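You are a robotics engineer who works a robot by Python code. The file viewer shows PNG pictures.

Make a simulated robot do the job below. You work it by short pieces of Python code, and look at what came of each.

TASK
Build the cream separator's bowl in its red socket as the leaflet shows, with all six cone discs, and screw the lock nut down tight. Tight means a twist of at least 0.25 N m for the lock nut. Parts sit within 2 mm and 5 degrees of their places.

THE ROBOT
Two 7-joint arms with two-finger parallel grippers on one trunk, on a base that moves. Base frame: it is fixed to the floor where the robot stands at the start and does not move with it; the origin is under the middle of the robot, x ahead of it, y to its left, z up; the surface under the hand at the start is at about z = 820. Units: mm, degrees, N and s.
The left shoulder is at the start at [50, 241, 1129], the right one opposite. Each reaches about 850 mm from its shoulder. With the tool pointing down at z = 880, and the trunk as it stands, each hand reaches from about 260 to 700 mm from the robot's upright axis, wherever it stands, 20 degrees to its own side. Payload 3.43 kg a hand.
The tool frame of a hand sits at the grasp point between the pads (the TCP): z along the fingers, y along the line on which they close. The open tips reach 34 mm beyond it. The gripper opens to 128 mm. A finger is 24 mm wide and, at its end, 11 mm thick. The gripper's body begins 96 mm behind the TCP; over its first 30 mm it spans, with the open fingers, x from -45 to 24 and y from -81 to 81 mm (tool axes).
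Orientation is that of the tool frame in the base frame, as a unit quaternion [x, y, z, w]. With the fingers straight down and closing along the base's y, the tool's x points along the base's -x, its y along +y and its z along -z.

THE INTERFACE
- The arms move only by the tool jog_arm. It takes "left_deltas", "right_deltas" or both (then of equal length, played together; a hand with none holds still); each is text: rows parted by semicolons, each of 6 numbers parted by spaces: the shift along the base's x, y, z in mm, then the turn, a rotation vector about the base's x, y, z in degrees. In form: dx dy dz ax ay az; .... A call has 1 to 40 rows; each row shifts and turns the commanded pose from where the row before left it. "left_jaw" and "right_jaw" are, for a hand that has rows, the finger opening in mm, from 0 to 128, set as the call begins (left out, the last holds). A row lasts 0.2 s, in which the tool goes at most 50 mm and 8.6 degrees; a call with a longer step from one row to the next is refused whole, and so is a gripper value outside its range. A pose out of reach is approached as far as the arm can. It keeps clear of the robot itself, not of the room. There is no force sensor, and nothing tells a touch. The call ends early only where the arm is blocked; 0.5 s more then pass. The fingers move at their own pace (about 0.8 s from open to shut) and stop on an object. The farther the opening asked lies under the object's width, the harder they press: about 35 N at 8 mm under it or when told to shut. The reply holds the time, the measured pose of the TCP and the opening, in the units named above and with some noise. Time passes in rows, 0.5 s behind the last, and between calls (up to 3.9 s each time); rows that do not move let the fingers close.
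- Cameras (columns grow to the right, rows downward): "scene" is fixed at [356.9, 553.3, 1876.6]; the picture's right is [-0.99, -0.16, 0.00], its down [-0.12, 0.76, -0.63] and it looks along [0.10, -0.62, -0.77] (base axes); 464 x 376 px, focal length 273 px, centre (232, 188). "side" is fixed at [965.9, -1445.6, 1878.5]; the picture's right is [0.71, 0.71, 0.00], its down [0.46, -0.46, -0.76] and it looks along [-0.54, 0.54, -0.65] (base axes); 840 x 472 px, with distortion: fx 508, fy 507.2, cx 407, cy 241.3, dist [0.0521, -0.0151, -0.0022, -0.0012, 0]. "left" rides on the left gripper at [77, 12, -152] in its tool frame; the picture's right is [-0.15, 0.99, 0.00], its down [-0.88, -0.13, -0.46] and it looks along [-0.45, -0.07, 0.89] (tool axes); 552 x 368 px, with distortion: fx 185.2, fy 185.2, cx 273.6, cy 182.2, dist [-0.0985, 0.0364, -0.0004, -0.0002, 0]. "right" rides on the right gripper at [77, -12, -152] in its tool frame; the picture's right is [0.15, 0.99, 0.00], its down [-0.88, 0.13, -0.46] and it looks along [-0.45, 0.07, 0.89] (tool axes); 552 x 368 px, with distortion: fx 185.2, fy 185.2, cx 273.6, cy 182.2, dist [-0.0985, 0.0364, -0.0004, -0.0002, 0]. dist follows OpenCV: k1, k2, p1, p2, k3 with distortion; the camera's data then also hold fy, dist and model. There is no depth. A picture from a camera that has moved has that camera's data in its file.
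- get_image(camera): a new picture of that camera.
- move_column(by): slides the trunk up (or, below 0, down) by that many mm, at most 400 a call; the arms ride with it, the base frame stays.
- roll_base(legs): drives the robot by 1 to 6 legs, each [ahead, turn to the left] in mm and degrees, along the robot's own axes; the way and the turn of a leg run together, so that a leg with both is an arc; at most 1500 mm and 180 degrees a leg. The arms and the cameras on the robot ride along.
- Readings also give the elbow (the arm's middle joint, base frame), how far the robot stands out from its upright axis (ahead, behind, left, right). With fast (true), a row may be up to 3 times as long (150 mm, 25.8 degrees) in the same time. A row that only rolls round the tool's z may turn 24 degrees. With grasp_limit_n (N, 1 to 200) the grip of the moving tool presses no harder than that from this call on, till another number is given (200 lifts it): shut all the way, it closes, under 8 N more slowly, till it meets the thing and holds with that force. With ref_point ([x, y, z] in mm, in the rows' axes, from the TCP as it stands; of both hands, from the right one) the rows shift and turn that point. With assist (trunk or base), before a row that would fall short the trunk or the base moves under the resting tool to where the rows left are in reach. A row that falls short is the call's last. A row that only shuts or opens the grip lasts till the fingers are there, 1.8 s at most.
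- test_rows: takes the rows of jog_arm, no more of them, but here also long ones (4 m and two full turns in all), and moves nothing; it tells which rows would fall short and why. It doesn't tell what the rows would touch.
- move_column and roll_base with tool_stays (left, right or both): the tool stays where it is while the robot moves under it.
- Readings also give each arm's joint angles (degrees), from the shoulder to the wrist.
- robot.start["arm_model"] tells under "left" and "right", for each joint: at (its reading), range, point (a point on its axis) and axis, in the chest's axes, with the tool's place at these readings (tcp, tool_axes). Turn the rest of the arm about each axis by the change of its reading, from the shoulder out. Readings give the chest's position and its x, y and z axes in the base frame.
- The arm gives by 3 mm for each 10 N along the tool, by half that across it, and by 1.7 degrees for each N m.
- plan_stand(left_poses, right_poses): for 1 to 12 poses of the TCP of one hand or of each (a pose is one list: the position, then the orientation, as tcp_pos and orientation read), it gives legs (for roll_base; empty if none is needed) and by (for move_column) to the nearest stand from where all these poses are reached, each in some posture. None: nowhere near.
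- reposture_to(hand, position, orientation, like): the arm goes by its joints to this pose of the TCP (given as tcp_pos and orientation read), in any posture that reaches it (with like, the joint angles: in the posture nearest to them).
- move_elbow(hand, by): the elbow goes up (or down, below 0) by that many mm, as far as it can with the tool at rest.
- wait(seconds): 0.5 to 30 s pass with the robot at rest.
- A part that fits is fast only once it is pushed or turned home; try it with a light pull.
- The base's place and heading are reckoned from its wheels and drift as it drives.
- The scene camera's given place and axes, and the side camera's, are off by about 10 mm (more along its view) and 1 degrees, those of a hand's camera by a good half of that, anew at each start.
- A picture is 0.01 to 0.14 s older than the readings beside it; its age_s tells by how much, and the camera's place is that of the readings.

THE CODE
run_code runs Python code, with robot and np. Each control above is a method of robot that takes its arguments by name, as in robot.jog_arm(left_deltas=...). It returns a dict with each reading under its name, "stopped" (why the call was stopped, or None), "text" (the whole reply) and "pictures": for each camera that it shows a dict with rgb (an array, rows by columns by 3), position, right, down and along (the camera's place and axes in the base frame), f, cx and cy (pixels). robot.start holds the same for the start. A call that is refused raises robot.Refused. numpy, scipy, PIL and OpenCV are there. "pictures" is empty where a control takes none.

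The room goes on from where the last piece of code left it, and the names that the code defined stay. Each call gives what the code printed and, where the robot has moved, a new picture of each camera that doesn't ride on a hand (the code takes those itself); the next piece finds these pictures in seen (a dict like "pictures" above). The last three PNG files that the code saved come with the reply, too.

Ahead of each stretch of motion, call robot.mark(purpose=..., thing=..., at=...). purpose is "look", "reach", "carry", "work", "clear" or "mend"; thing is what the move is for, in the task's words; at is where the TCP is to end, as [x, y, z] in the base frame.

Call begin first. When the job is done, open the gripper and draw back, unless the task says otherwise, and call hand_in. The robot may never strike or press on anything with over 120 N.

Request:
begin()

```text
The code runs in /workdir/runs/start0.
time_s: 0.0
left_tcp_pos: [280.7, 116.8, 1146.6]
left_orientation: [0.0, 1.0, 0.001, 0.0]
left_finger_gap: 127.9
left_joint angles: [117.8, 32.5, -67.4, 114.1, -50.6, 111.1, -85.8]
left_elbow: [285.2, 391.1, 1263.1]
right_tcp_pos: [426.1, -107.7, 1094.1]
right_orientation: [0.001, 1.0, -0.001, 0.0]
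right_finger_gap: 128.2
right_joint angles: [102.7, 26.0, -69.5, 93.5, -75.7, 114.8, -107.2]
right_elbow: [329.1, -358.0, 1197.7]
trunk travel left (down, up): [-300.0, 101.0]
robot x, y, heading: [2.0, -1.6, -0.0]
stands out: [472.0, 280.0, 459.0, 429.0]
chest position: [0.2, -0.9, 1128.5]
chest axes: [[1.0, 0.0, 0.0], [0.0, 1.0, 0.0], [0.0, 0.0, 1.0]]
at 0 s; pictures: scene, side
```

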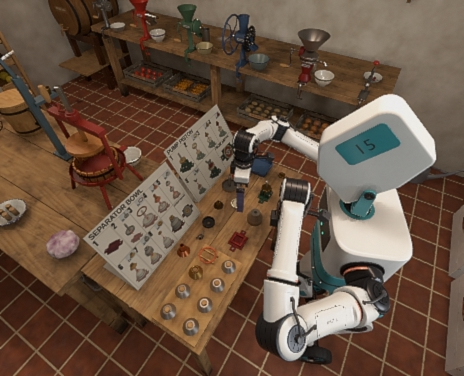

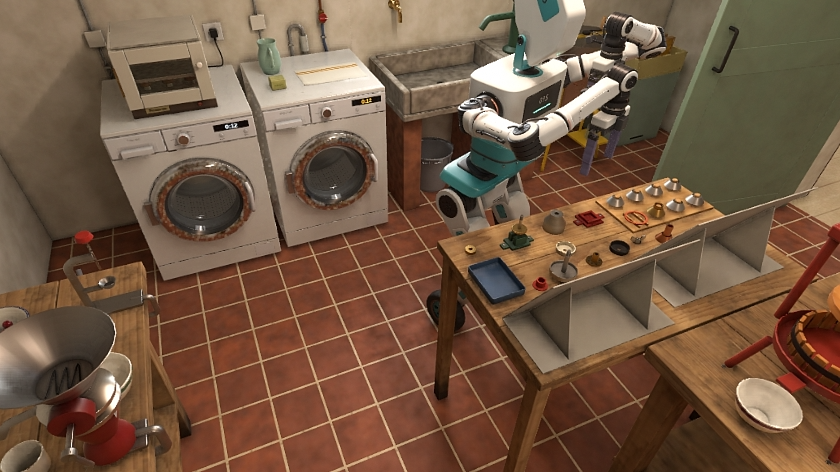

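```python
from PIL import Image
import cv2, pickle
print(robot.start.keys())
P={}
for c in ['scene','side','left','right']:
    r=robot.get_image(camera=c)
    p=r['pictures'][c]; P[c]=p
    print(c,{k:v for k,v in p.items() if k!='rgb'})
def sv(p,name,s=3,box=None):
    im=Image.fromarray(p['rgb'])
    if box: im=im.crop(box)
    im.resize((int(im.width*s),int(im.height*s)),Image.LANCZOS).save(name)
sv(P['scene'],'scene.png',5,(70,90,310,350))
sv(P['left'],'l.png',2.5)
sv(P['right'],'r.png',2.5)
print(robot.start['arm_model'])
```

```text
dict_keys(['stopped', 'text', 'time_s', 'left_tcp_pos', 'left_orientation', 'left_finger_gap', 'left_joint angles', 'left_elbow', 'right_tcp_pos', 'right_orientation', 'right_finger_gap', 'right_joint angles', 'right_elbow', 'trunk travel left (down, up)', 'robot x, y, heading', 'stands out', 'chest position', 'chest axes', 'pictures', 'arm_model'])
scene {'position': array([ 356.9,  553.3, 1876.6]), 'right': array([-0.9876, -0.1569,  0.    ]), 'down': array([-0.1215,  0.7647, -0.6328]), 'along': array([ 0.0993, -0.6249, -0.7743]), 'f': 273.1, 'cx': 232.0, 'cy': 188.0, 'age_s': 0.071}
side {'position': array([  965.9, -1445.6,  1878.5]), 'right': array([0.7071, 0.7071, 0.    ]), 'down': array([ 0.4577, -0.4577, -0.7623]), 'along': array([-0.539 ,  0.539 , -0.6472]), 'f': 508.0, 'cx': 407.0, 'cy': 241.3, 'fy': 507.2, 'dist': array([ 0.0521, -0.0151, -0.0022, -0.0012,  0.    ]), 'model': 'radial', 'age_s': 0.108}
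left {'position': array([ 202.7,  130.4, 1299.3]), 'right': array([ 0.1458,  0.9893, -0.0016]), 'down': array([ 0.8806, -0.129 ,  0.4557]), 'along': array([ 0.4507, -0.0679, -0.8901]), 'f': 185.2, 'cx': 273.6, 'cy': 182.2, 'fy': 185.2, 'dist': array([-0.0985,  0.0364, -0.0004, -0.0002,  0.    ]), 'model': 'radial', 'age_s': 0.021}
right {'position': array([ 348.6, -120.1, 1244.3]), 'right': array([-1.466e-01,  9.892e-01, -4.000e-04]), 'down': array([0.8807, 0.1306, 0.4553]), 'along': array([ 0.4505,  0.0664, -0.8903]), 'f': 185.2, 'cx': 273.6, 'cy': 182.2, 'fy': 185.2, 'dist': array([-0.0985,  0.0364, -0.0004, -0.0002,  0.    ]), 'model': 'radial', 'age_s': 0.026}
{'left': {'at': [117.76, 32.54, -67.36, 114.14, -50.56, 111.14, -85.8], 'range': [[-66.0, 170.0], [-23.0, 147.0], [-147.0, 147.0], [2.0, 144.0], [-164.0, 164.0], [-115.0, 115.0], [-172.0, 172.0]], 'point': [[50.0, 176.8, 0.0], [50.0, 241.2, 0.0], [119.4, 291.2, 36.5], [286.5, 392.3, 133.1], [295.7, 306.5, 179.7], [281.9, 116.8, 253.4], [281.9, 116.8, 198.4]], 'axis': [[0.0, -1.0, 0.0], [-0.4657, 0.0, 0.8849], [-0.746, -0.5379, -0.3926], [0.6131, -0.3245, -0.7203], [0.0677, 0.93, -0.3613], [0.9974, -0.0727, -0.0003], [0.0003, 0.0007, 1.0]], 'slides': [False, False, False, False, False, False, False], 'tcp': [281.8, 116.6, 17.4], 'tool_axes': [[-1.0, -0.0005, 0.0003], [-0.0005, 1.0, -0.0007], [-0.0003, -0.0007, -1.0]]}, 'right': {'at': [102.7, 26.02, -69.47, 93.48, -75.7, 114.84, -107.21], 'range': [[-66.0, 170.0], [-23.0, 147.0], [-147.0, 147.0], [2.0, 144.0], [-164.0, 164.0], [-115.0, 115.0], [-172.0, 172.0]], 'point': [[50.0, -176.7, 0.0], [50.0, -241.1, 0.0], [131.5, -281.9, 18.4], [328.2, -360.3, 69.9], [372.0, -284.8, 114.7], [427.1, -108.0, 200.3], [427.0, -108.1, 145.3]], 'axis': [[0.0, -1.0, 0.0], [0.2199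, 0.0, -0.9755], [0.8767, -0.4387, 0.1976], [-0.356, -0.3152, 0.8797], [0.2698, 0.8666, 0.4197], [-0.9549, 0.2969, 0.0006], [-0.0007, -0.0003, -1.0]], 'slides': [False, False, False, False, False, False, False], 'tcp': [426.9, -108.1, -35.7], 'tool_axes': [[-1.0, 0.0011, 0.0007], [0.0011, 1.0, -0.0003], [-0.0007, -0.0003, -1.0]]}}
at 0 s; pictures: scene.png, l.png, r.png
```

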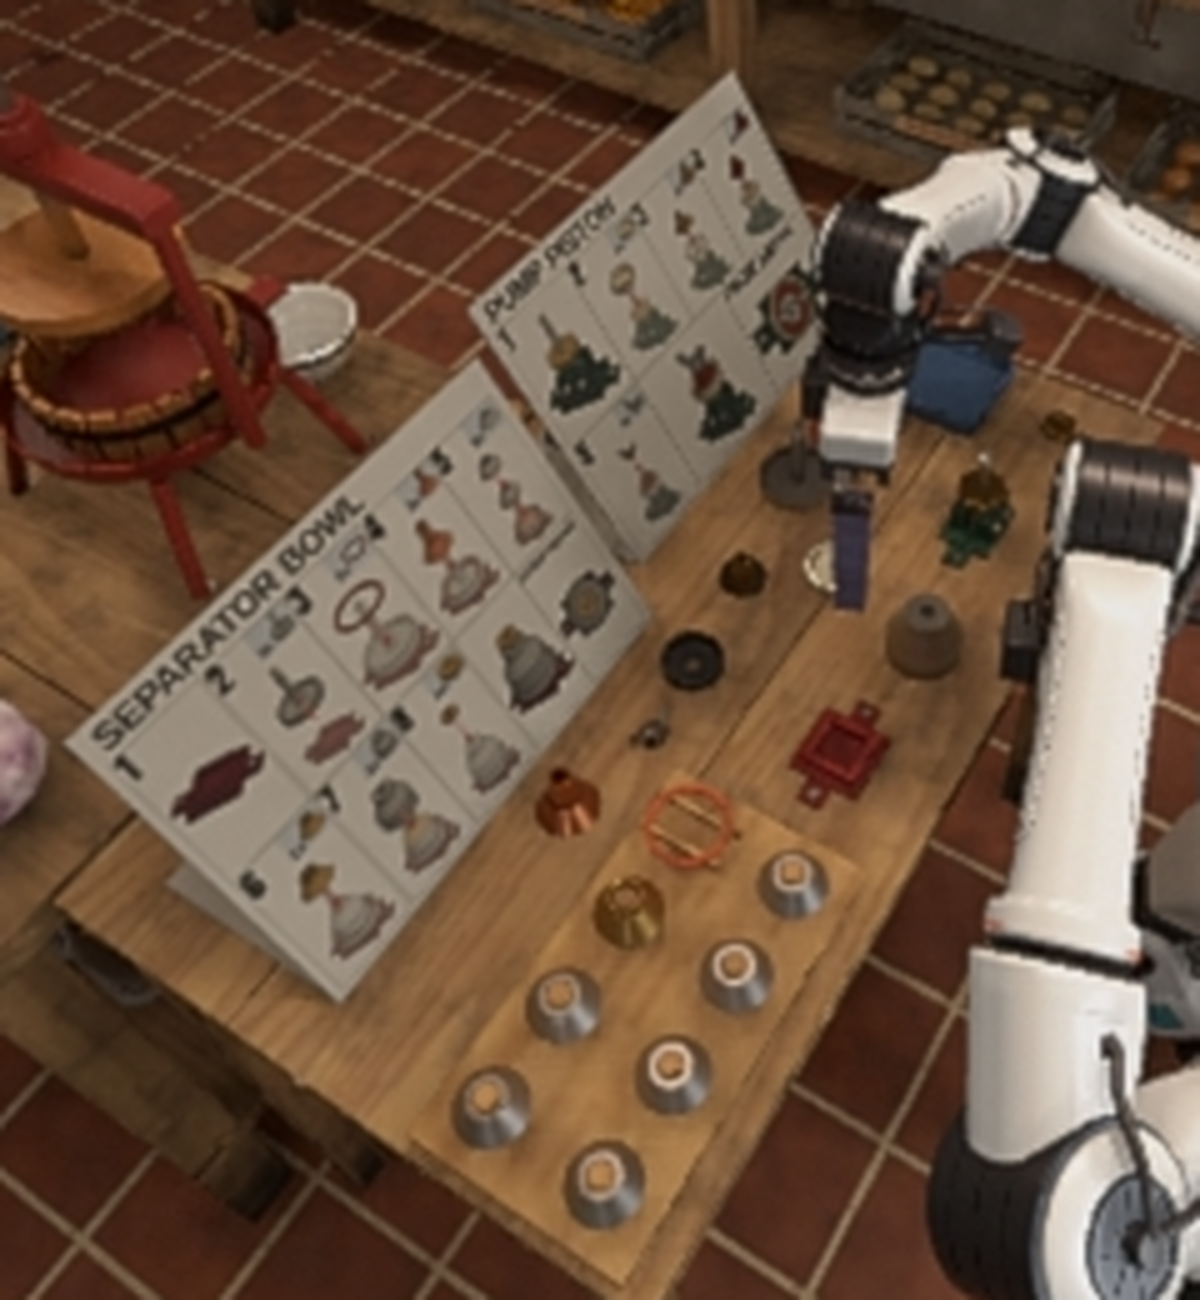

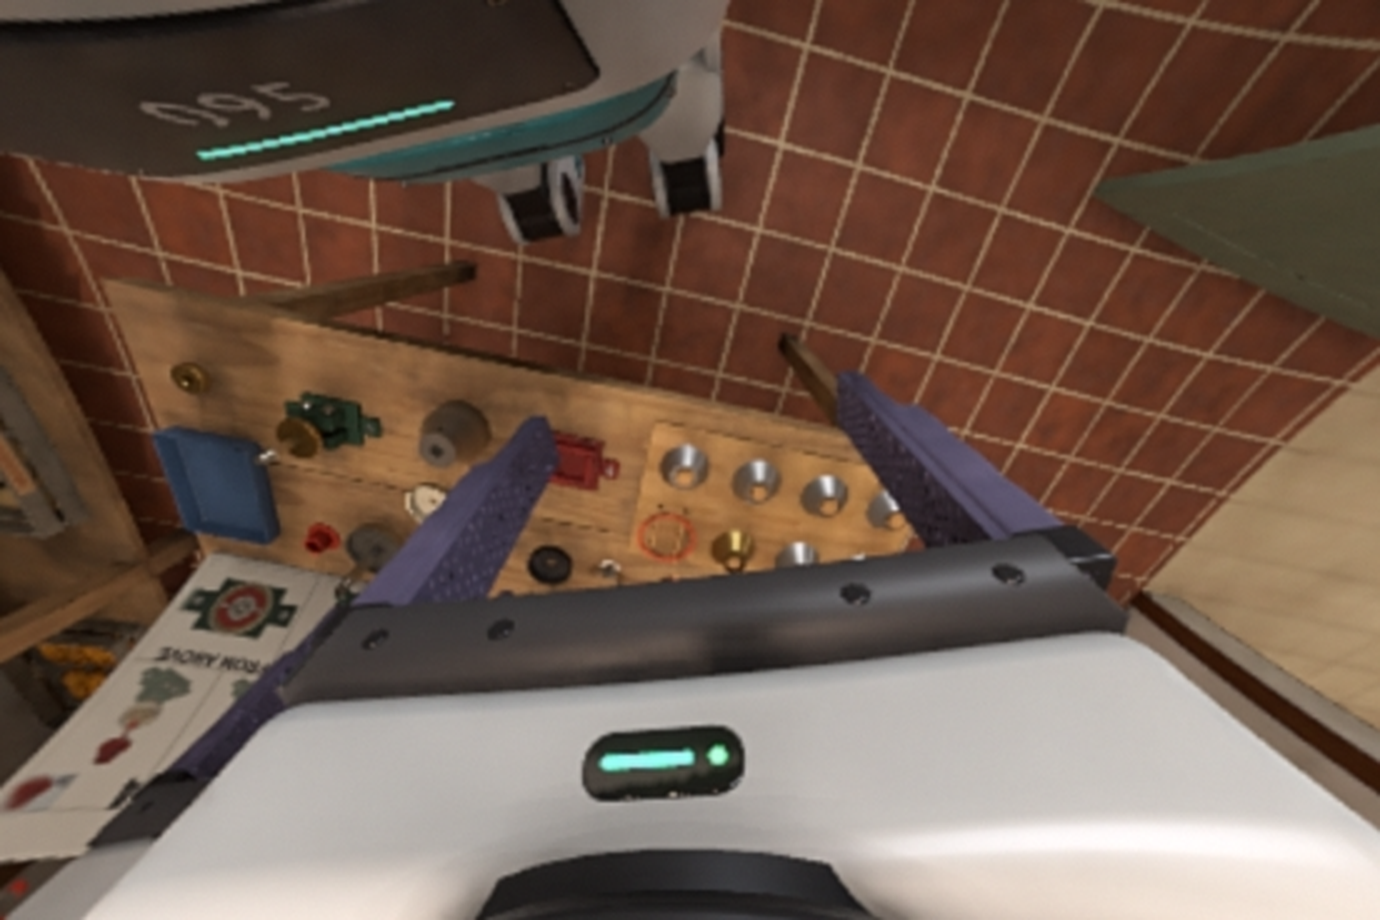

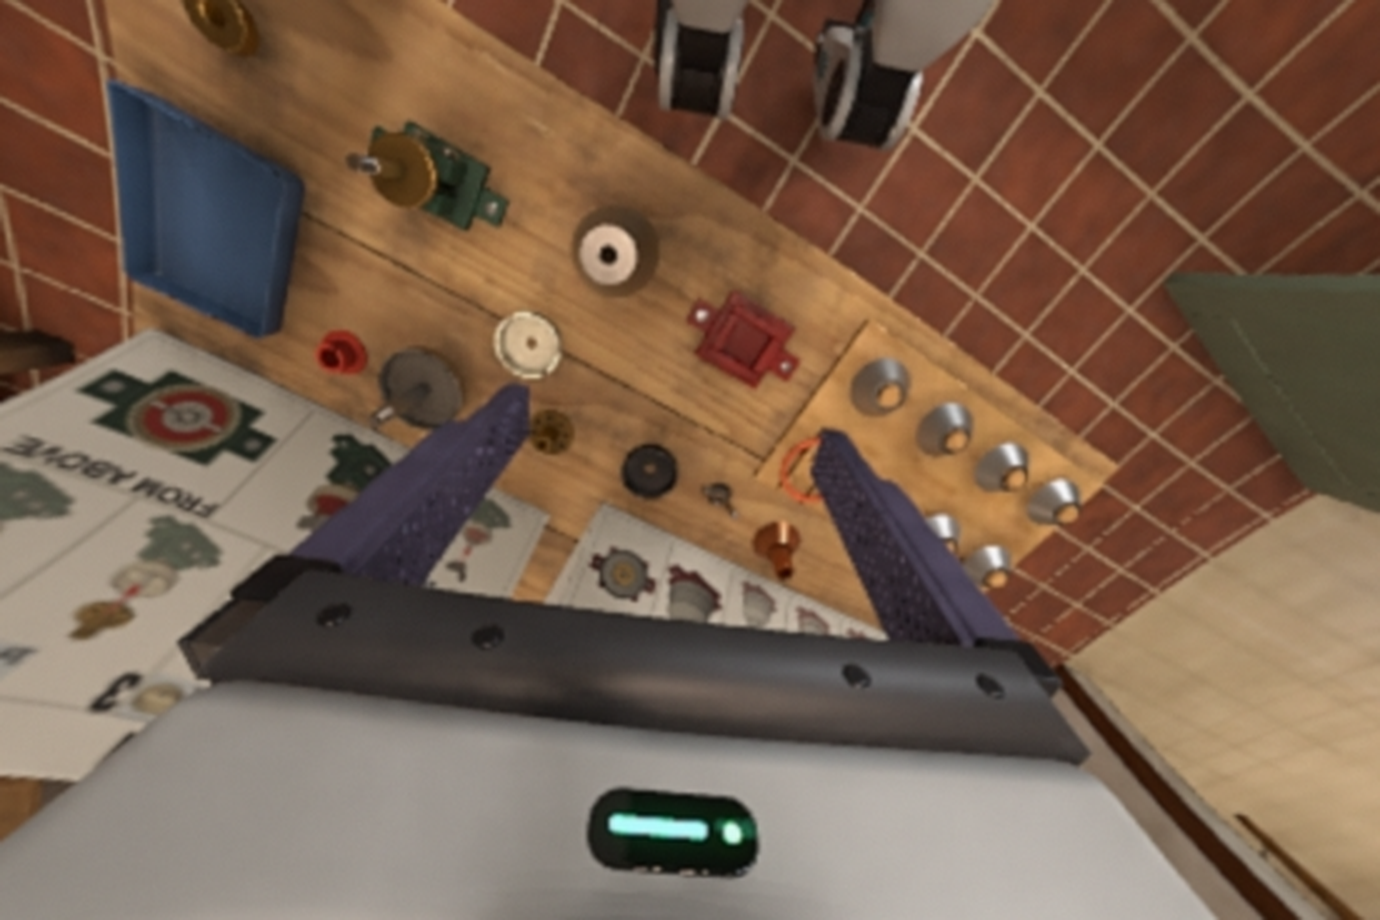

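```python
from scipy.spatial.transform import Rotation as Rot
def grab(c,n=4):
    acc=None
    ps=[robot.get_image(camera=c)['pictures'][c] for i in range(n)]
    p=dict(ps[-1]); p['rgbf']=np.mean([q['rgb'].astype(np.float32) for q in ps],0)
    p['rgb']=np.clip(p['rgbf']+.5,0,255).astype(np.uint8)
    for k in ['position','right','down','along']:
        p[k]=np.mean([q[k] for q in ps],0)
    return p
def KD(p):
    K=np.array([[p['f'],0,p['cx']],[0,p.get('fy',p['f']),p['cy']],[0,0,1.]]); D=np.array(p.get('dist',np.zeros(5)),float)
    return K,D
def RC(p):
    R=np.array([p['right'],p['down'],p['along']]); u,s,vt=np.linalg.svd(R); return u@vt
def ray(p,uv):
    K,D=KD(p)
    x=cv2.undistortPointsIter(np.array(uv,float).reshape(-1,1,2),K,D,None,None,(cv2.TERM_CRITERIA_COUNT|cv2.TERM_CRITERIA_EPS,100,1e-9)).reshape(-1,2)
    d=np.c_[x,np.ones(len(x))]@RC(p)
    return d/np.linalg.norm(d,axis=1,keepdims=True)
def onz(p,uv,z):
    d=ray(p,uv); o=p['position']; t=(z-o[2])/d[:,2]
    return (o+d*t[:,None]).squeeze()
def proj(p,X):
    K,D=KD(p); X=np.array(X,float).reshape(-1,3)
    c=(X-p['position'])@RC(p).T
    x=c[:,:2]/c[:,2:]; r2=(x**2).sum(1)
    k=1+D[0]*r2+D[1]*r2**2+D[4]*r2**3
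    xd=x[:,0]*k+2*D[2]*x[:,0]*x[:,1]+D[3]*(r2+2*x[:,0]**2)
    yd=x[:,1]*k+D[2]*(r2+2*x[:,1]**2)+2*D[3]*x[:,0]*x[:,1]
    return np.c_[K[0,0]*xd+K[0,2],K[1,1]*yd+K[1,2]].squeeze()
def tri(obs):
    A=np.zeros((3,3));b=np.zeros(3)
    for p,uv in obs:
        d=ray(p,uv)[0]; M=np.eye(3)-np.outer(d,d); A+=M; b+=M@p['position']
    X=np.linalg.solve(A,b)
    return X,[np.round(proj(p,X)-np.array(uv),1) for p,uv in obs]
P0={c:grab(c,12) for c in ['scene','side','left','right']}
src=np.float32([[65,743],[478,362],[652,617],[340,1002]])/5+np.float32([70,90])-0.5
dst=np.float32([[0,0],[1500,0],[1500,900],[0,900]])+30
H=cv2.getPerspectiveTransform(src,dst)
im=cv2.warpPerspective(P0['scene']['rgb'],H,(1560,960),flags=cv2.INTER_LANCZOS4)
Image.fromarray(im).save('leaf.png')
sv(P0['side'],'side.png',5,(430,160,730,320))
```

```text
at 0 s; pictures: leaf.png, side.png
```

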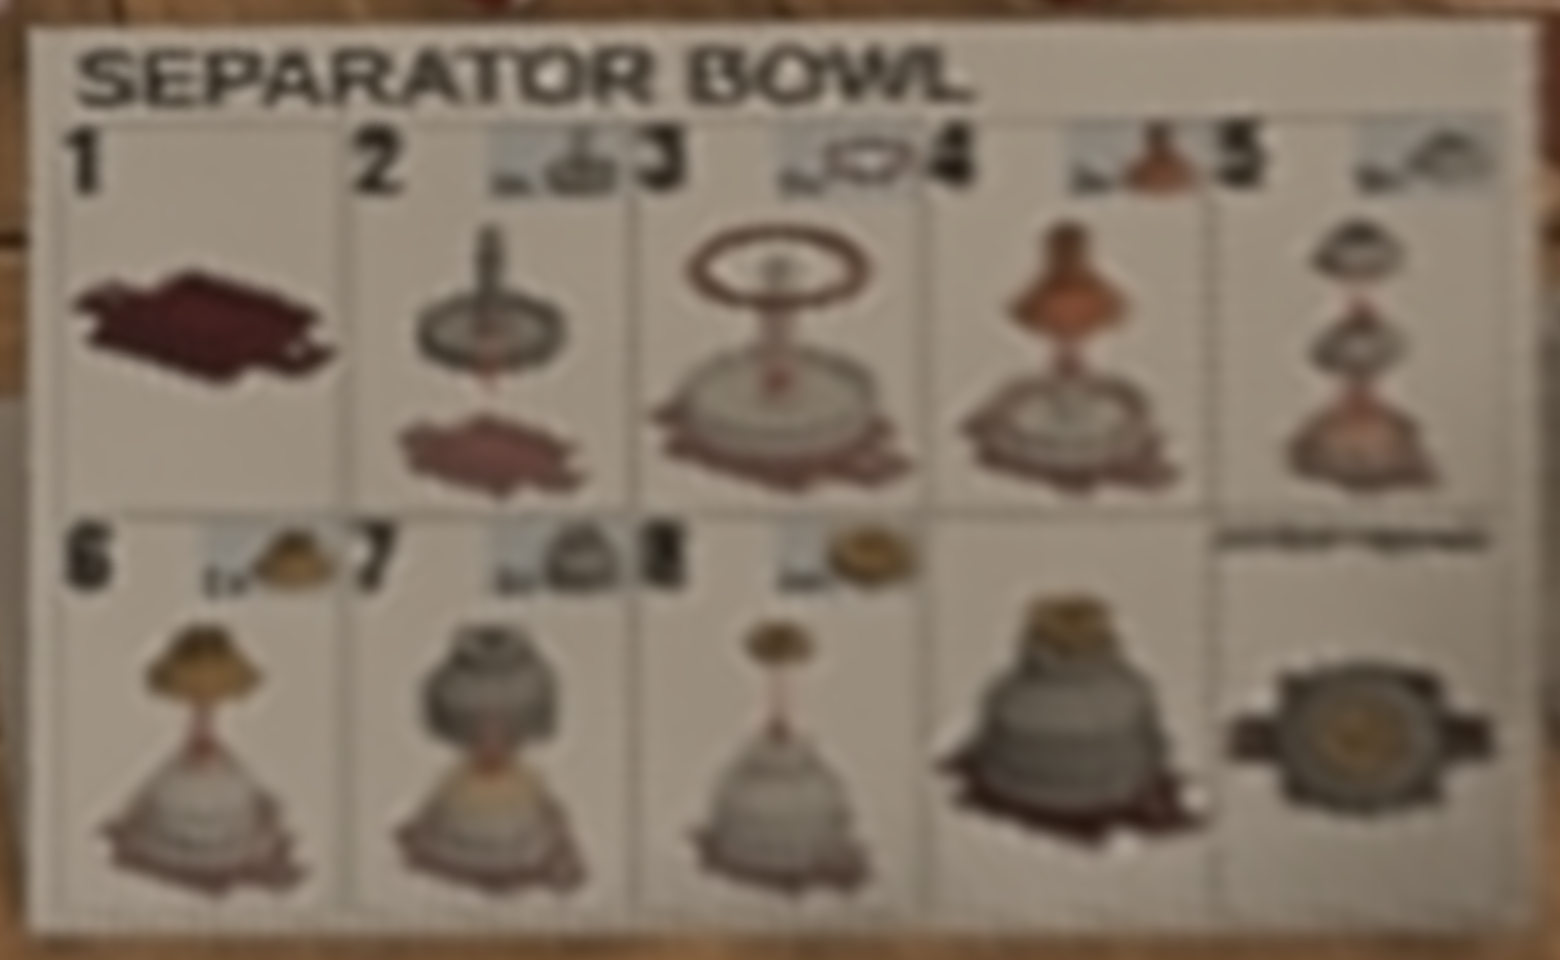

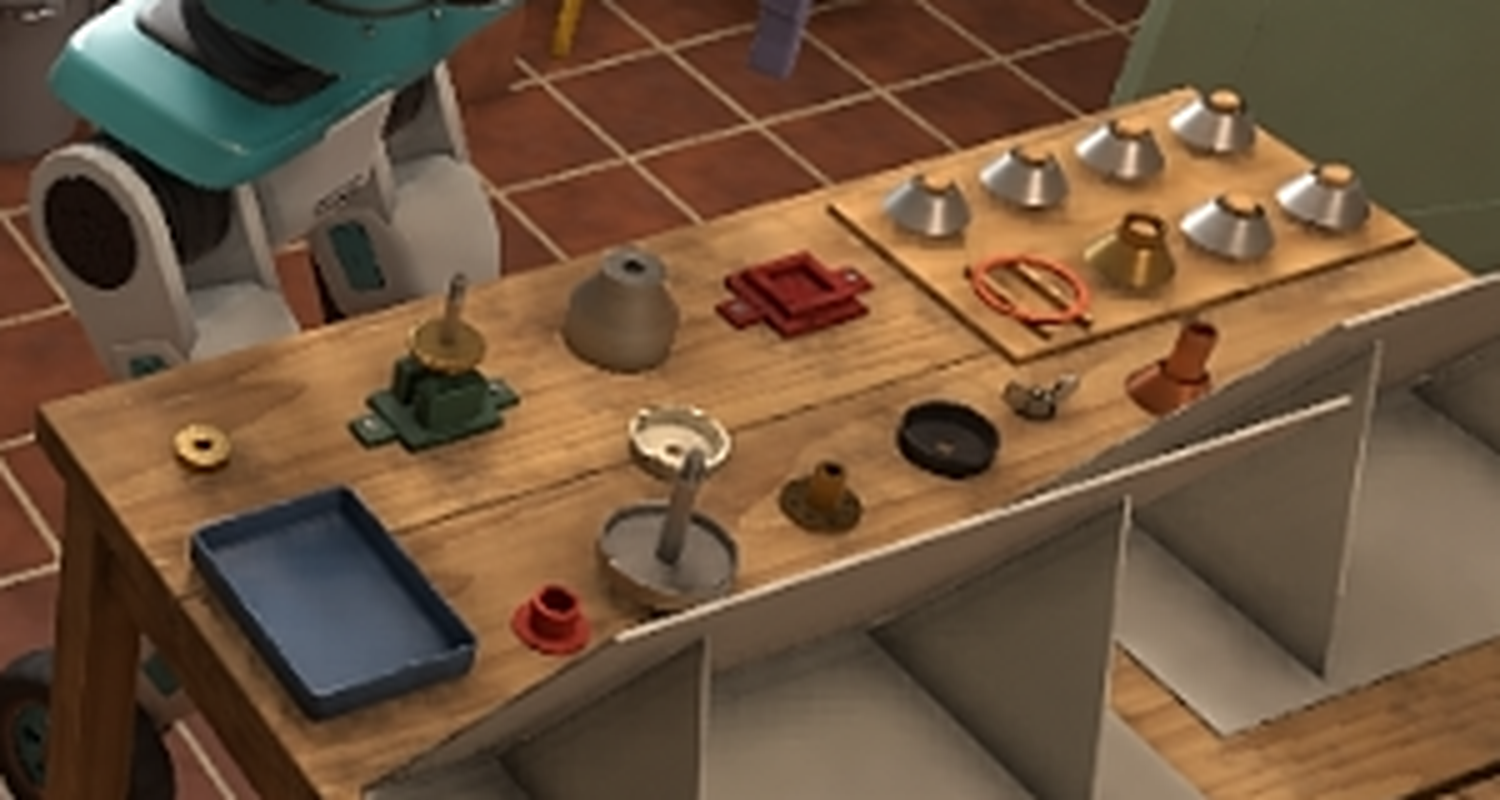

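```python
np.set_printoptions(precision=1,suppress=True,linewidth=160)
def sc(u,v): return (u/5+70-.5+.1,v/5+90-.5+.1)
def sd(u,v): return (u/5+430-.4,v/5+160-.4)
def h25(u,v): return (u/2.5-.3,v/2.5-.3)
S,D_,L,R_=P0['scene'],P0['side'],P0['left'],P0['right']
obs={
'hoodtop':[(S,sc(927,608)),(D_,sd(632,265)),(L,h25(438,453)),(R_,h25(608,255))],
'nut':[(S,sc(1058,424)),(D_,sd(203,443)),(L,h25(188,377)),(R_,h25(214,14))],
'screwL':[(S,sc(813,796)),(D_,sd(850,274)),(L,h25(612,467)),(R_,h25(787,366))],
'screwR':[(S,sc(868,712)),(D_,sd(737,308)),(R_,h25(702,315))],
'spindletop':[(D_,sd(695,452)),(R_,h25(378,418))],
'disttop':[(S,sc(560,775)),(D_,sd(1202,326)),(R_,h25(785,571))],
'peg1':[(S,sc(792,873)),(D_,sd(935,182)),(L,h25(685,474)),(R_,h25(888,394))],
'peg2':[(S,sc(735,963)),(D_,sd(1037,155)),(L,h25(759,489)),(R_,h25(956,439))],
'peg3':[(S,sc(671,1062)),(D_,sd(1133,127)),(L,h25(830,503)),(R_,h25(1015,478))],
'peg4':[(S,sc(600,1172)),(D_,sd(1226,99)),(L,h25(898,518)),(R_,h25(1067,513))],
'peg5':[(S,sc(560,993)),(D_,sd(1240,202))],
'peg6':[(S,sc(485,1096)),(D_,sd(1336,174)),(R_,h25(996,577))],
'peg7':[(S,sc(626,899)),(D_,sd(1145,228)),(L,h25(735,560))],
'ring':[(S,sc(688,826)),(D_,sd(1031,289)),(L,h25(666,537))],
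'white':[(D_,sd(677,449)),(R_,h25(531,343))],
'black':[(S,sc(692,663)),(D_,sd(945,446)),(R_,h25(650,469)),(L,h25(549,565))],
'pumptop':[(S,sc(984,458)),(D_,sd(459,277)),(L,h25(260,459)),(R_,h25(352,161))],
}
for k,o in obs.items():
    X,e=tri(o); print(k,X,[list(x) for x in e])
def ortho(p,z,x0,x1,y0,y1,s=2):
    # picture: up = +x, left=+y
    xs=np.arange(x1,x0,-1/s); ys=np.arange(y1,y0,-1/s)
    Y,X=np.meshgrid(ys,xs)
    uv=proj(p,np.c_[X.ravel(),Y.ravel(),np.full(X.size,z)]).astype(np.float32)
    im=cv2.remap(p['rgb'],uv[:,0].reshape(X.shape),uv[:,1].reshape(X.shape),cv2.INTER_CUBIC)
    return im
def grid(im,x0,x1,y0,y1,s,st=50):
    im=im.copy()
    for x in range(int(np.ceil(x0/st)*st),int(x1),st):
        v=int((x1-x)*s); cv2.line(im,(0,v),(12,v),(0,255,255),1); cv2.putText(im,str(x),(14,v+4),0,.45,(0,255,255),1)
        for y in range(int(np.ceil(y0/st)*st),int(y1),st):
            cv2.drawMarker(im,(int((y1-y)*s),v),(0,255,255),cv2.MARKER_CROSS,5)
    for y in range(int(np.ceil(y0/st)*st),int(y1),st):
        u=int((y1-y)*s); cv2.putText(im,str(y),(u-14,14),0,.45,(0,255,255),1)
    return im
B=(150,850,-550,650)
Image.fromarray(grid(ortho(S,820,*B,1.3),*B,1.3)).save('o1.png')
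Image.fromarray(grid(ortho(R_,820,*B,1.3),*B,1.3)).save('o2.png')
```

```text
hoodtop [ 372.2 -161.8  868.1] [[np.float64(-1.4), np.float64(-3.3)], [np.float64(0.4), np.float64(1.4)], [np.float64(-0.4), np.float64(-2.3)], [np.float64(7.1), np.float64(-2.1)]]
nut [ 258.5 -450.4  822.5] [[np.float64(-0.7), np.float64(-3.3)], [np.float64(1.4), np.float64(1.2)], [np.float64(-1.5), np.float64(-1.4)], [np.float64(12.0), np.float64(-0.2)]]
screwL [449.1   7.4 808. ] [[np.float64(-1.4), np.float64(-3.4)], [np.float64(0.2), np.float64(1.9)], [np.float64(0.9), np.float64(-1.3)], [np.float64(5.3), np.float64(-2.7)]]
screwR [412.7 -80.2 807.1] [[np.float64(-1.4), np.float64(-2.8)], [np.float64(-0.4), np.float64(1.9)], [np.float64(6.3), np.float64(-3.4)]]
spindletop [ 517.6 -342.8  914.1] [[np.float64(0.0), np.float64(0.0)], [np.float64(-0.0), np.float64(-0.1)]]
disttop [655.2  47.8 857. ] [[np.float64(-1.4), np.float64(-3.1)], [np.float64(-0.1), np.float64(1.5)], [np.float64(4.8), np.float64(-3.1)]]
peg1 [452.7  96.6 842.3] [[np.float64(-1.7), np.float64(-3.0)], [np.float64(-0.2), np.float64(1.7)], [np.float64(1.2), np.float64(-1.3)], [np.float64(4.8), np.float64(-2.4)]]
peg2 [485.3 177.8 843. ] [[np.float64(-2.3), np.float64(-2.6)], [np.float64(-0.4), np.float64(1.2)], [np.float64(1.2), np.float64(-1.0)], [np.float64(3.6), np.float64(-2.7)]]
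peg3 [517.1 258.6 843.9] [[np.float64(-2.4), np.float64(-2.4)], [np.float64(-0.2), np.float64(0.9)], [np.float64(0.9), np.float64(-0.8)], [np.float64(3.1), np.float64(-2.7)]]
peg4 [549.2 339.4 845.4] [[np.float64(-2.5), np.float64(-2.3)], [np.float64(0.3), np.float64(0.6)], [np.float64(0.3), np.float64(-1.1)], [np.float64(3.2), np.float64(-2.6)]]
peg5 [603.6 229.5 841.1] [[np.float64(-0.8), np.float64(0.1)], [np.float64(-1.0), np.float64(-0.1)]]
peg6 [642.9 302.1 843.5] [[np.float64(-2.0), np.float64(-2.5)], [np.float64(0.7), np.float64(0.8)], [np.float64(3.4), np.float64(-3.3)]]
peg7 [575.2 144.  849. ] [[np.float64(-1.3), np.float64(-2.3)], [np.float64(-0.6), np.float64(-0.1)], [np.float64(2.1), np.float64(-2.3)]]
ring [544.2  63.1 824.9] [[np.float64(-1.1), np.float64(-2.6)], [np.float64(-0.2), np.float64(-0.2)], [np.float64(2.4), np.float64(-2.7)]]
white [ 466.3 -245.6  824.3] [[np.float64(-0.0), np.float64(-0.0)], [np.float64(0.0), np.float64(0.0)]]
black [ 580.6 -110.5  810.2] [[np.float64(-1.2), np.float64(-3.9)], [np.float64(0.6), np.float64(0.8)], [np.float64(4.7), np.float64(-2.1)], [np.float64(0.7), np.float64(-2.1)]]
pumptop [ 333.8 -310.4  920. ] [[np.float64(-0.6), np.float64(-4.4)], [np.float64(0.7), np.float64(1.0)], [np.float64(0.1), np.float64(-1.4)], [np.float64(12.9), np.float64(-1.9)]]
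at 0 s; pictures: o1.png, o2.png
```

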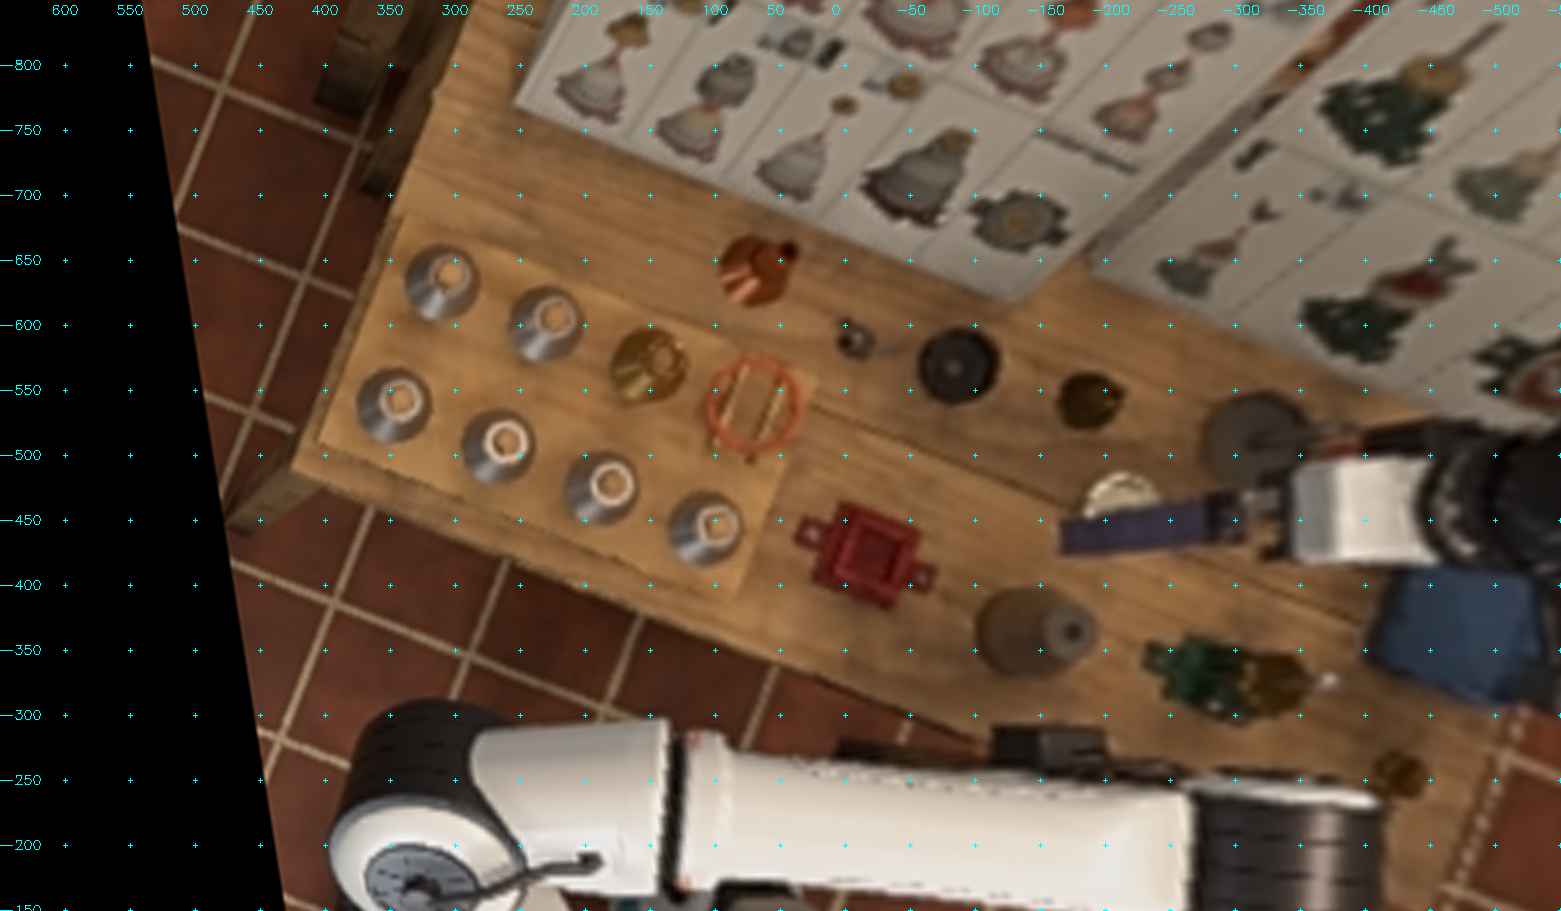

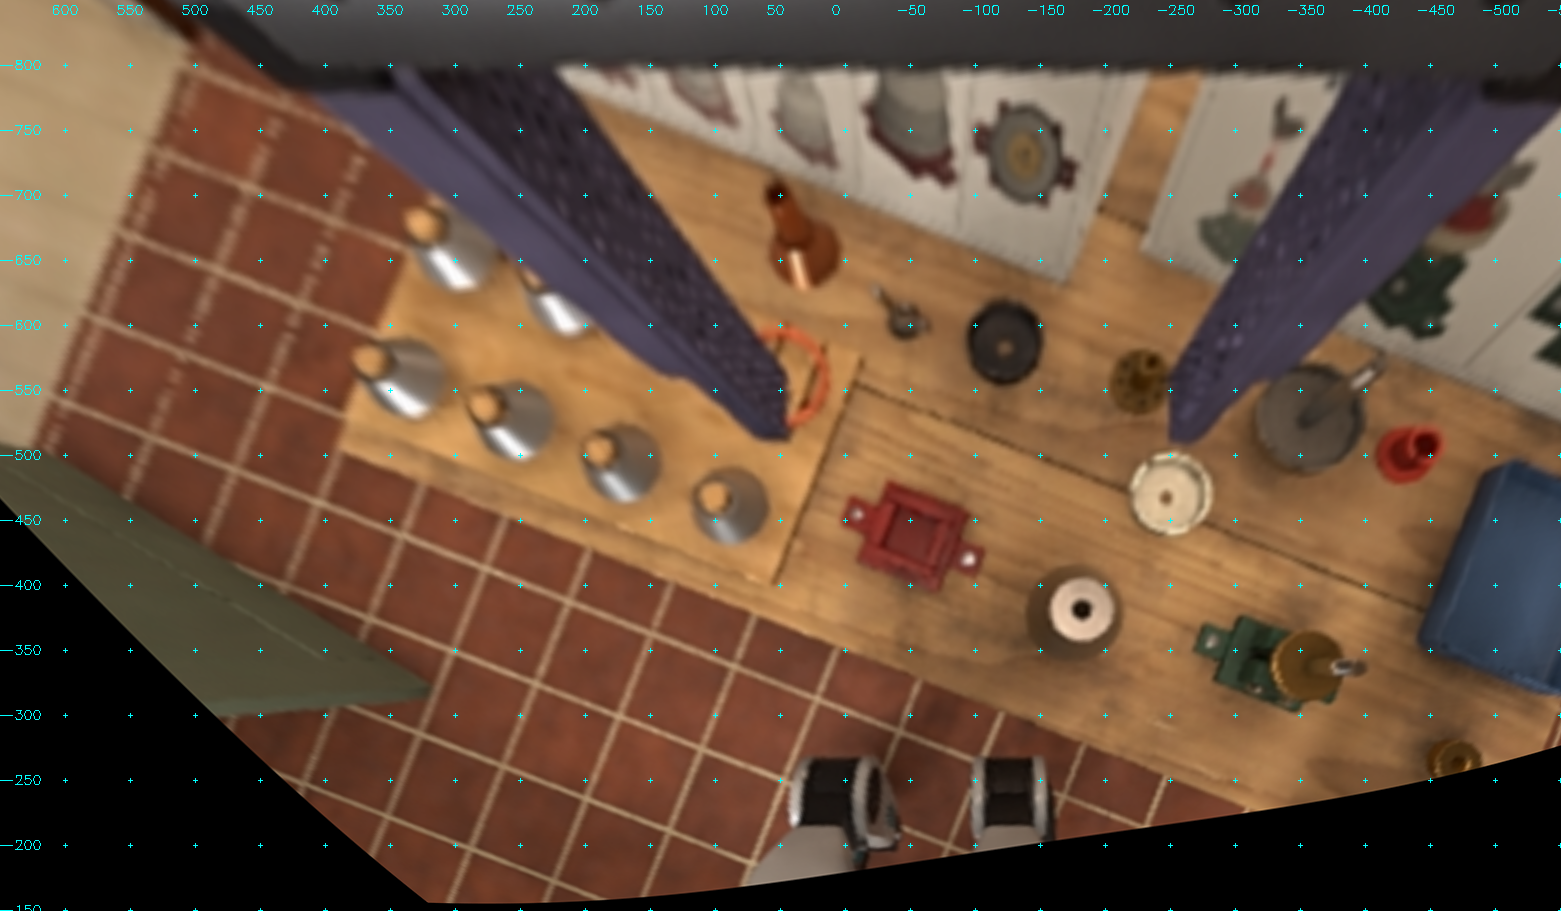

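```python
import time
print(tri([(L,h25(540,215)),(R_,h25(700,80))]))
print(tri([(L,h25(688,190)),(R_,h25(868,105))]))
def Rdown(yaw,pitch=0,roll=0):
    return Rot.from_euler('z',yaw,degrees=True)*Rot.from_euler('y',-pitch,degrees=True)*Rot.from_euler('x',roll,degrees=True)*Rot.from_quat([0,1,0,0])
def pose(p,yaw,pitch=0): return list(map(float,p))+list(map(float,Rdown(yaw,pitch).as_quat()))
lp=[pose([655,48,860],-21),pose([655,48,960],-21),pose([643,302,860],-21),pose([643,302,930],-21),pose([431,-36,860],-21),pose([431,-36,1000],-21),pose([544,63,850],-21),pose([452,96,860],-21)]
rp=[pose([517,-335,860],-21),pose([517,-335,980],-21),pose([258,-450,845],-21),pose([372,-162,860],-21),pose([431,-36,860],-21),pose([431,-36,1000],-21)]
r=robot.plan_stand(left_poses=lp,right_poses=rp); print(r['text'])
sv(P0['side'],'side.png',4,(380,0,700,400))
sv(P0['scene'],'scene.png',4,(200,80,464,376))
```

```text
(array([ 144. , -126.2,  388.9]), [array([-0.4, -0.4]), array([0.3, 0.7])])
(array([141.3, 138. , 398.3]), [array([-1.3, -1.6]), array([0.6, 2.4])])
legs: [[0.0, 26.6], [167.7, 0.0], [0.0, -41.6]]
by: 0.0
at 0 s; pictures: scene, side, side.png, scene.png
```

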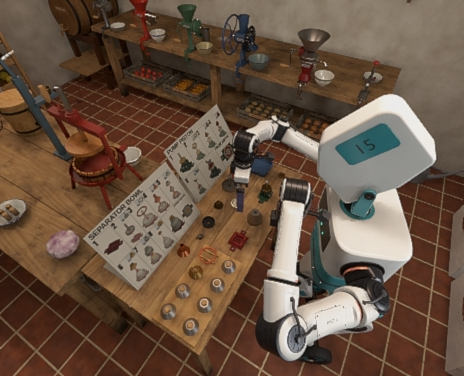

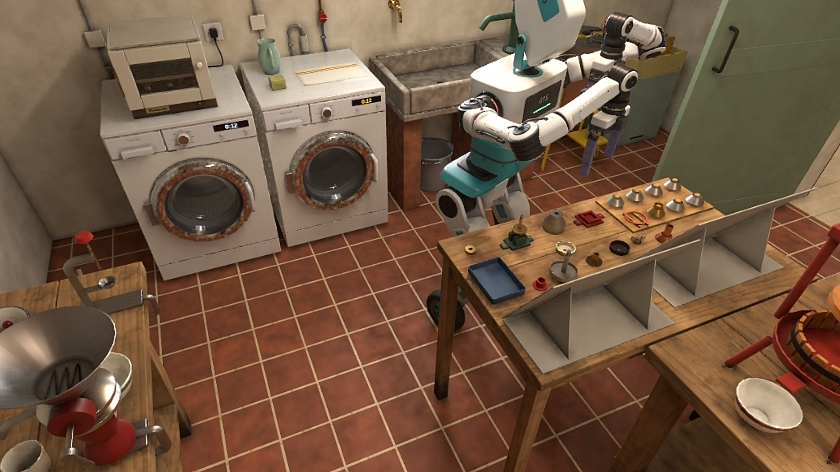

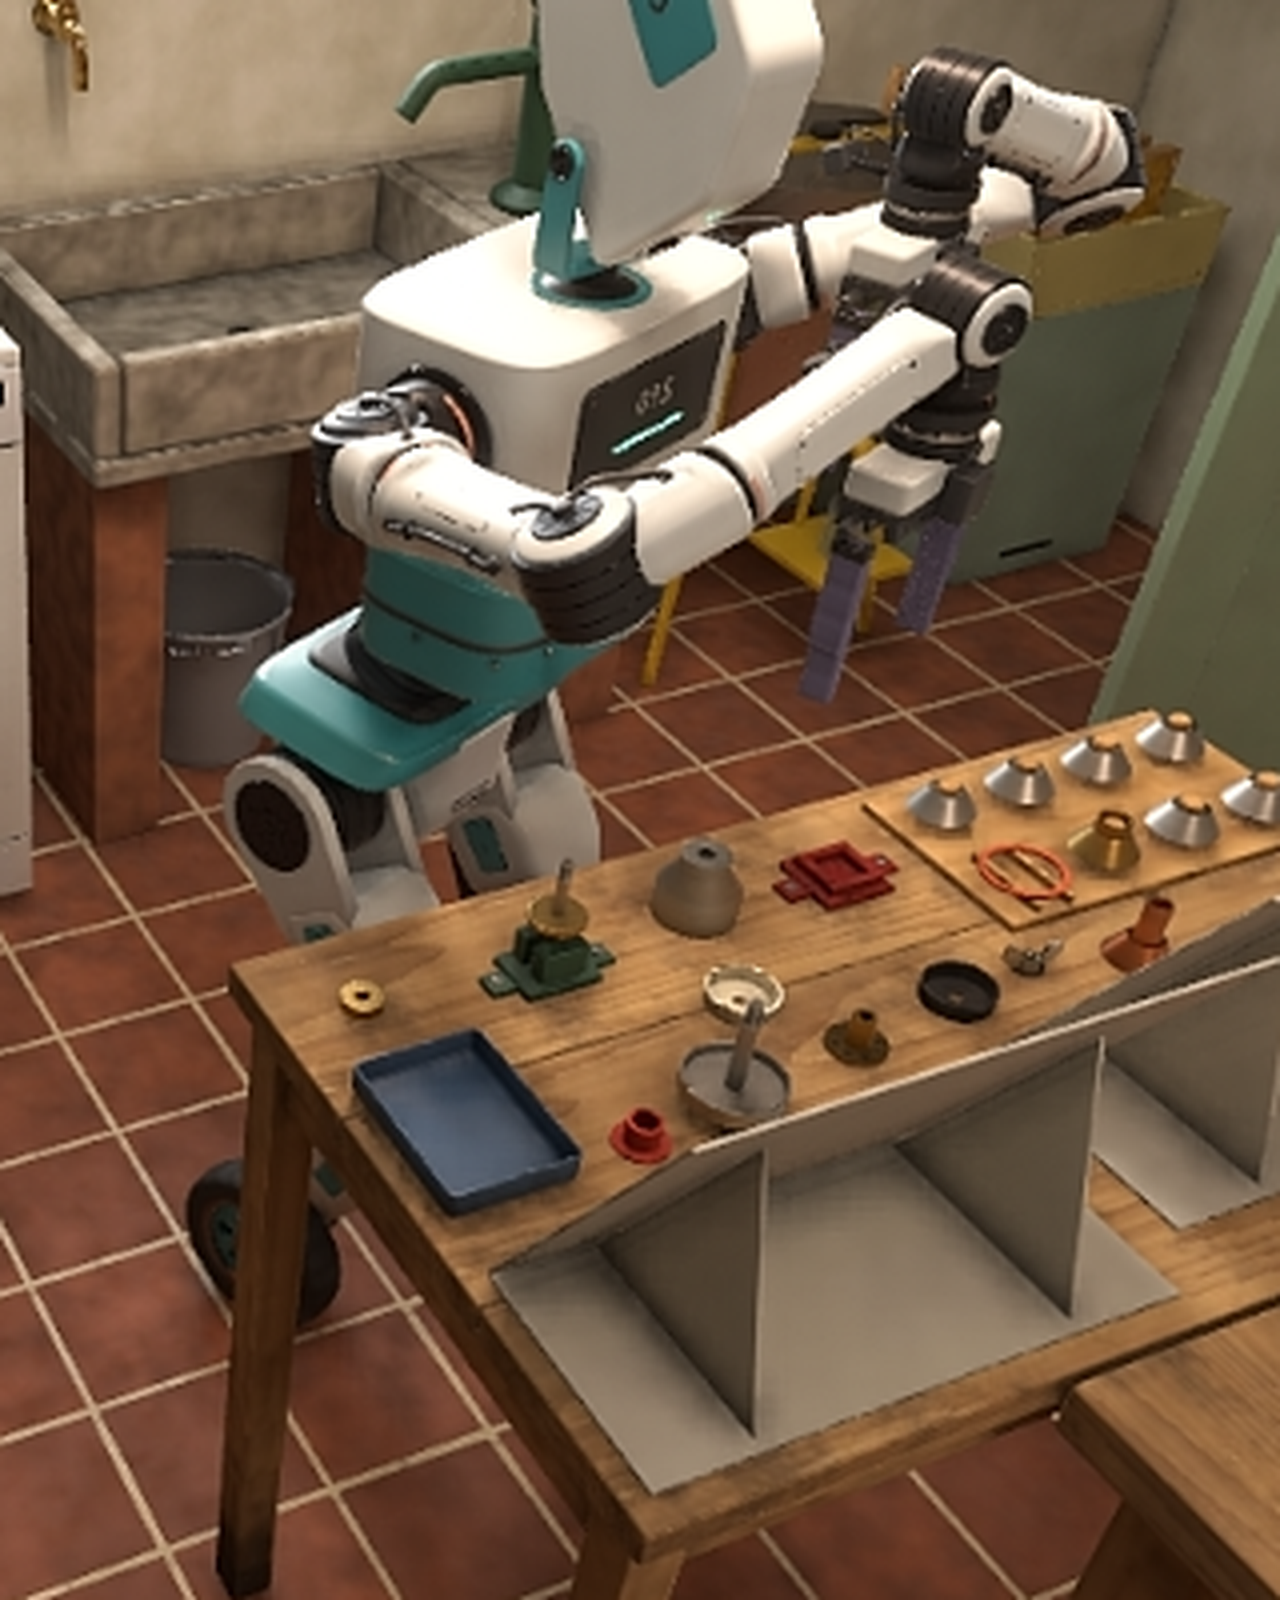

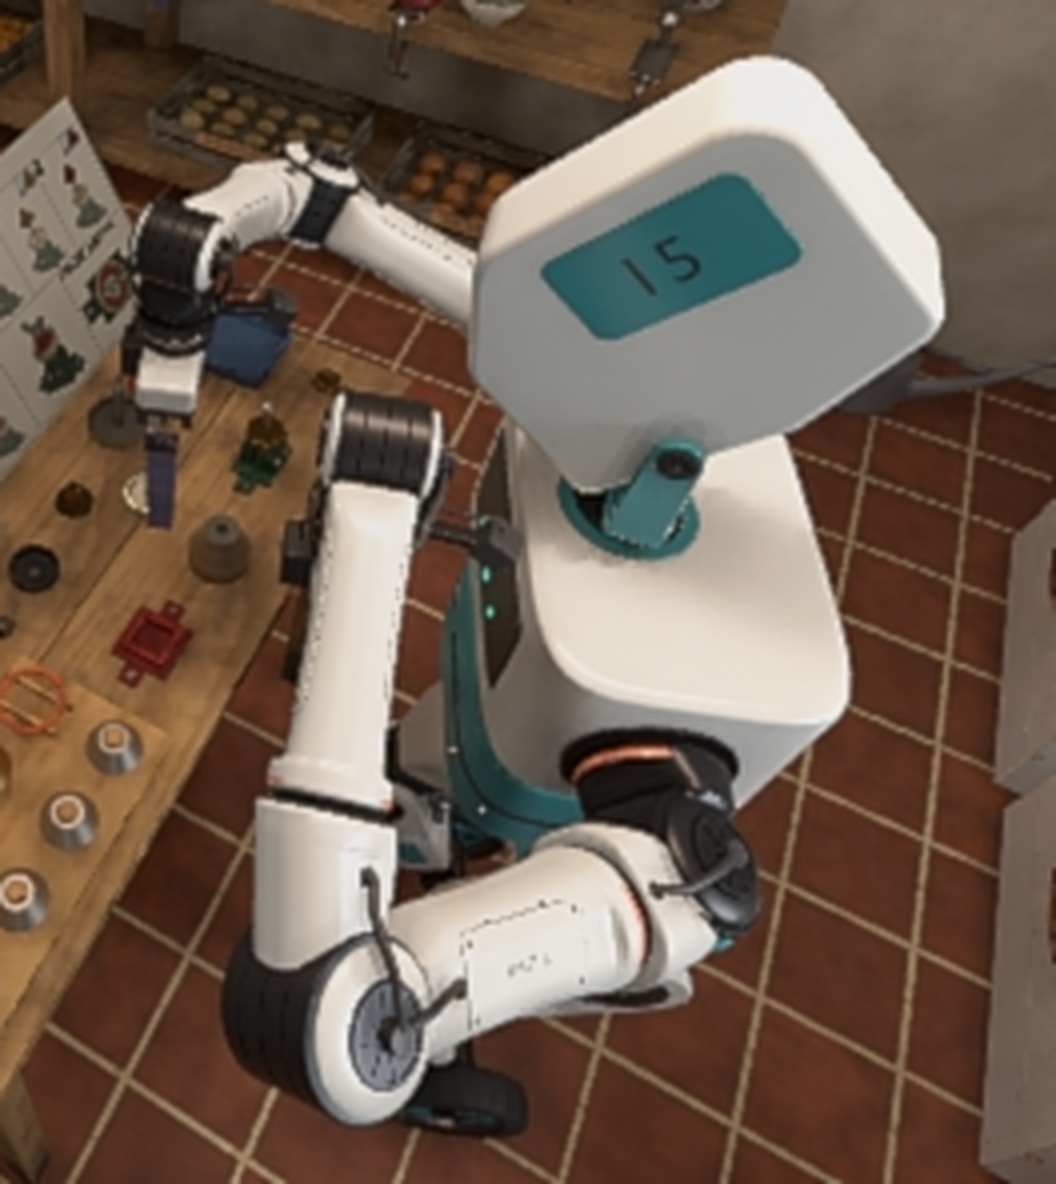

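```python
robot.mark(purpose="reach",thing="bowl base (square up to the table so all parts are in reach)",at=[415,-268,1094])
r=robot.roll_base(legs=[[60,-21.5]]); print(r['text'])
P1={c:grab(c,8) for c in ['scene','side','left','right']}
sv(P1['left'],'l.png',2.5); sv(P1['right'],'r.png',2.5)
print(robot.get_image(camera='left').keys())
```

```text
time_s: 1.8
left_tcp_pos: [363.0, -2.5, 1146.1]
left_orientation: [0.182, 0.983, 0.0, 0.0]
left_finger_gap: 127.9
left_joint angles: [117.8, 32.5, -67.3, 114.2, -50.5, 111.1, -85.7]
left_elbow: [467.8, 253.5, 1263.4]
right_tcp_pos: [417.6, -263.9, 1092.8]
right_orientation: [0.182, 0.983, 0.0, -0.001]
right_finger_gap: 128.2
right_joint angles: [102.7, 25.9, -69.5, 93.4, -75.7, 114.9, -107.2]
right_elbow: [236.1, -464.2, 1198.4]
trunk travel left (down, up): [-300.0, 101.0]
robot x, y, heading: [56.5, -16.0, -20.7]
stands out: [472.0, 280.0, 459.0, 429.0]
chest position: [58.7, -11.0, 1129.6]
chest axes: [[0.9339, -0.3575, -0.0001], [0.3575, 0.9339, 0.0002], [0.0, -0.0003, 1.0]]
dict_keys(['stopped', 'text', 'taken', 'pictures'])
at 2 s; pictures: scene, side, l.png, r.png
```

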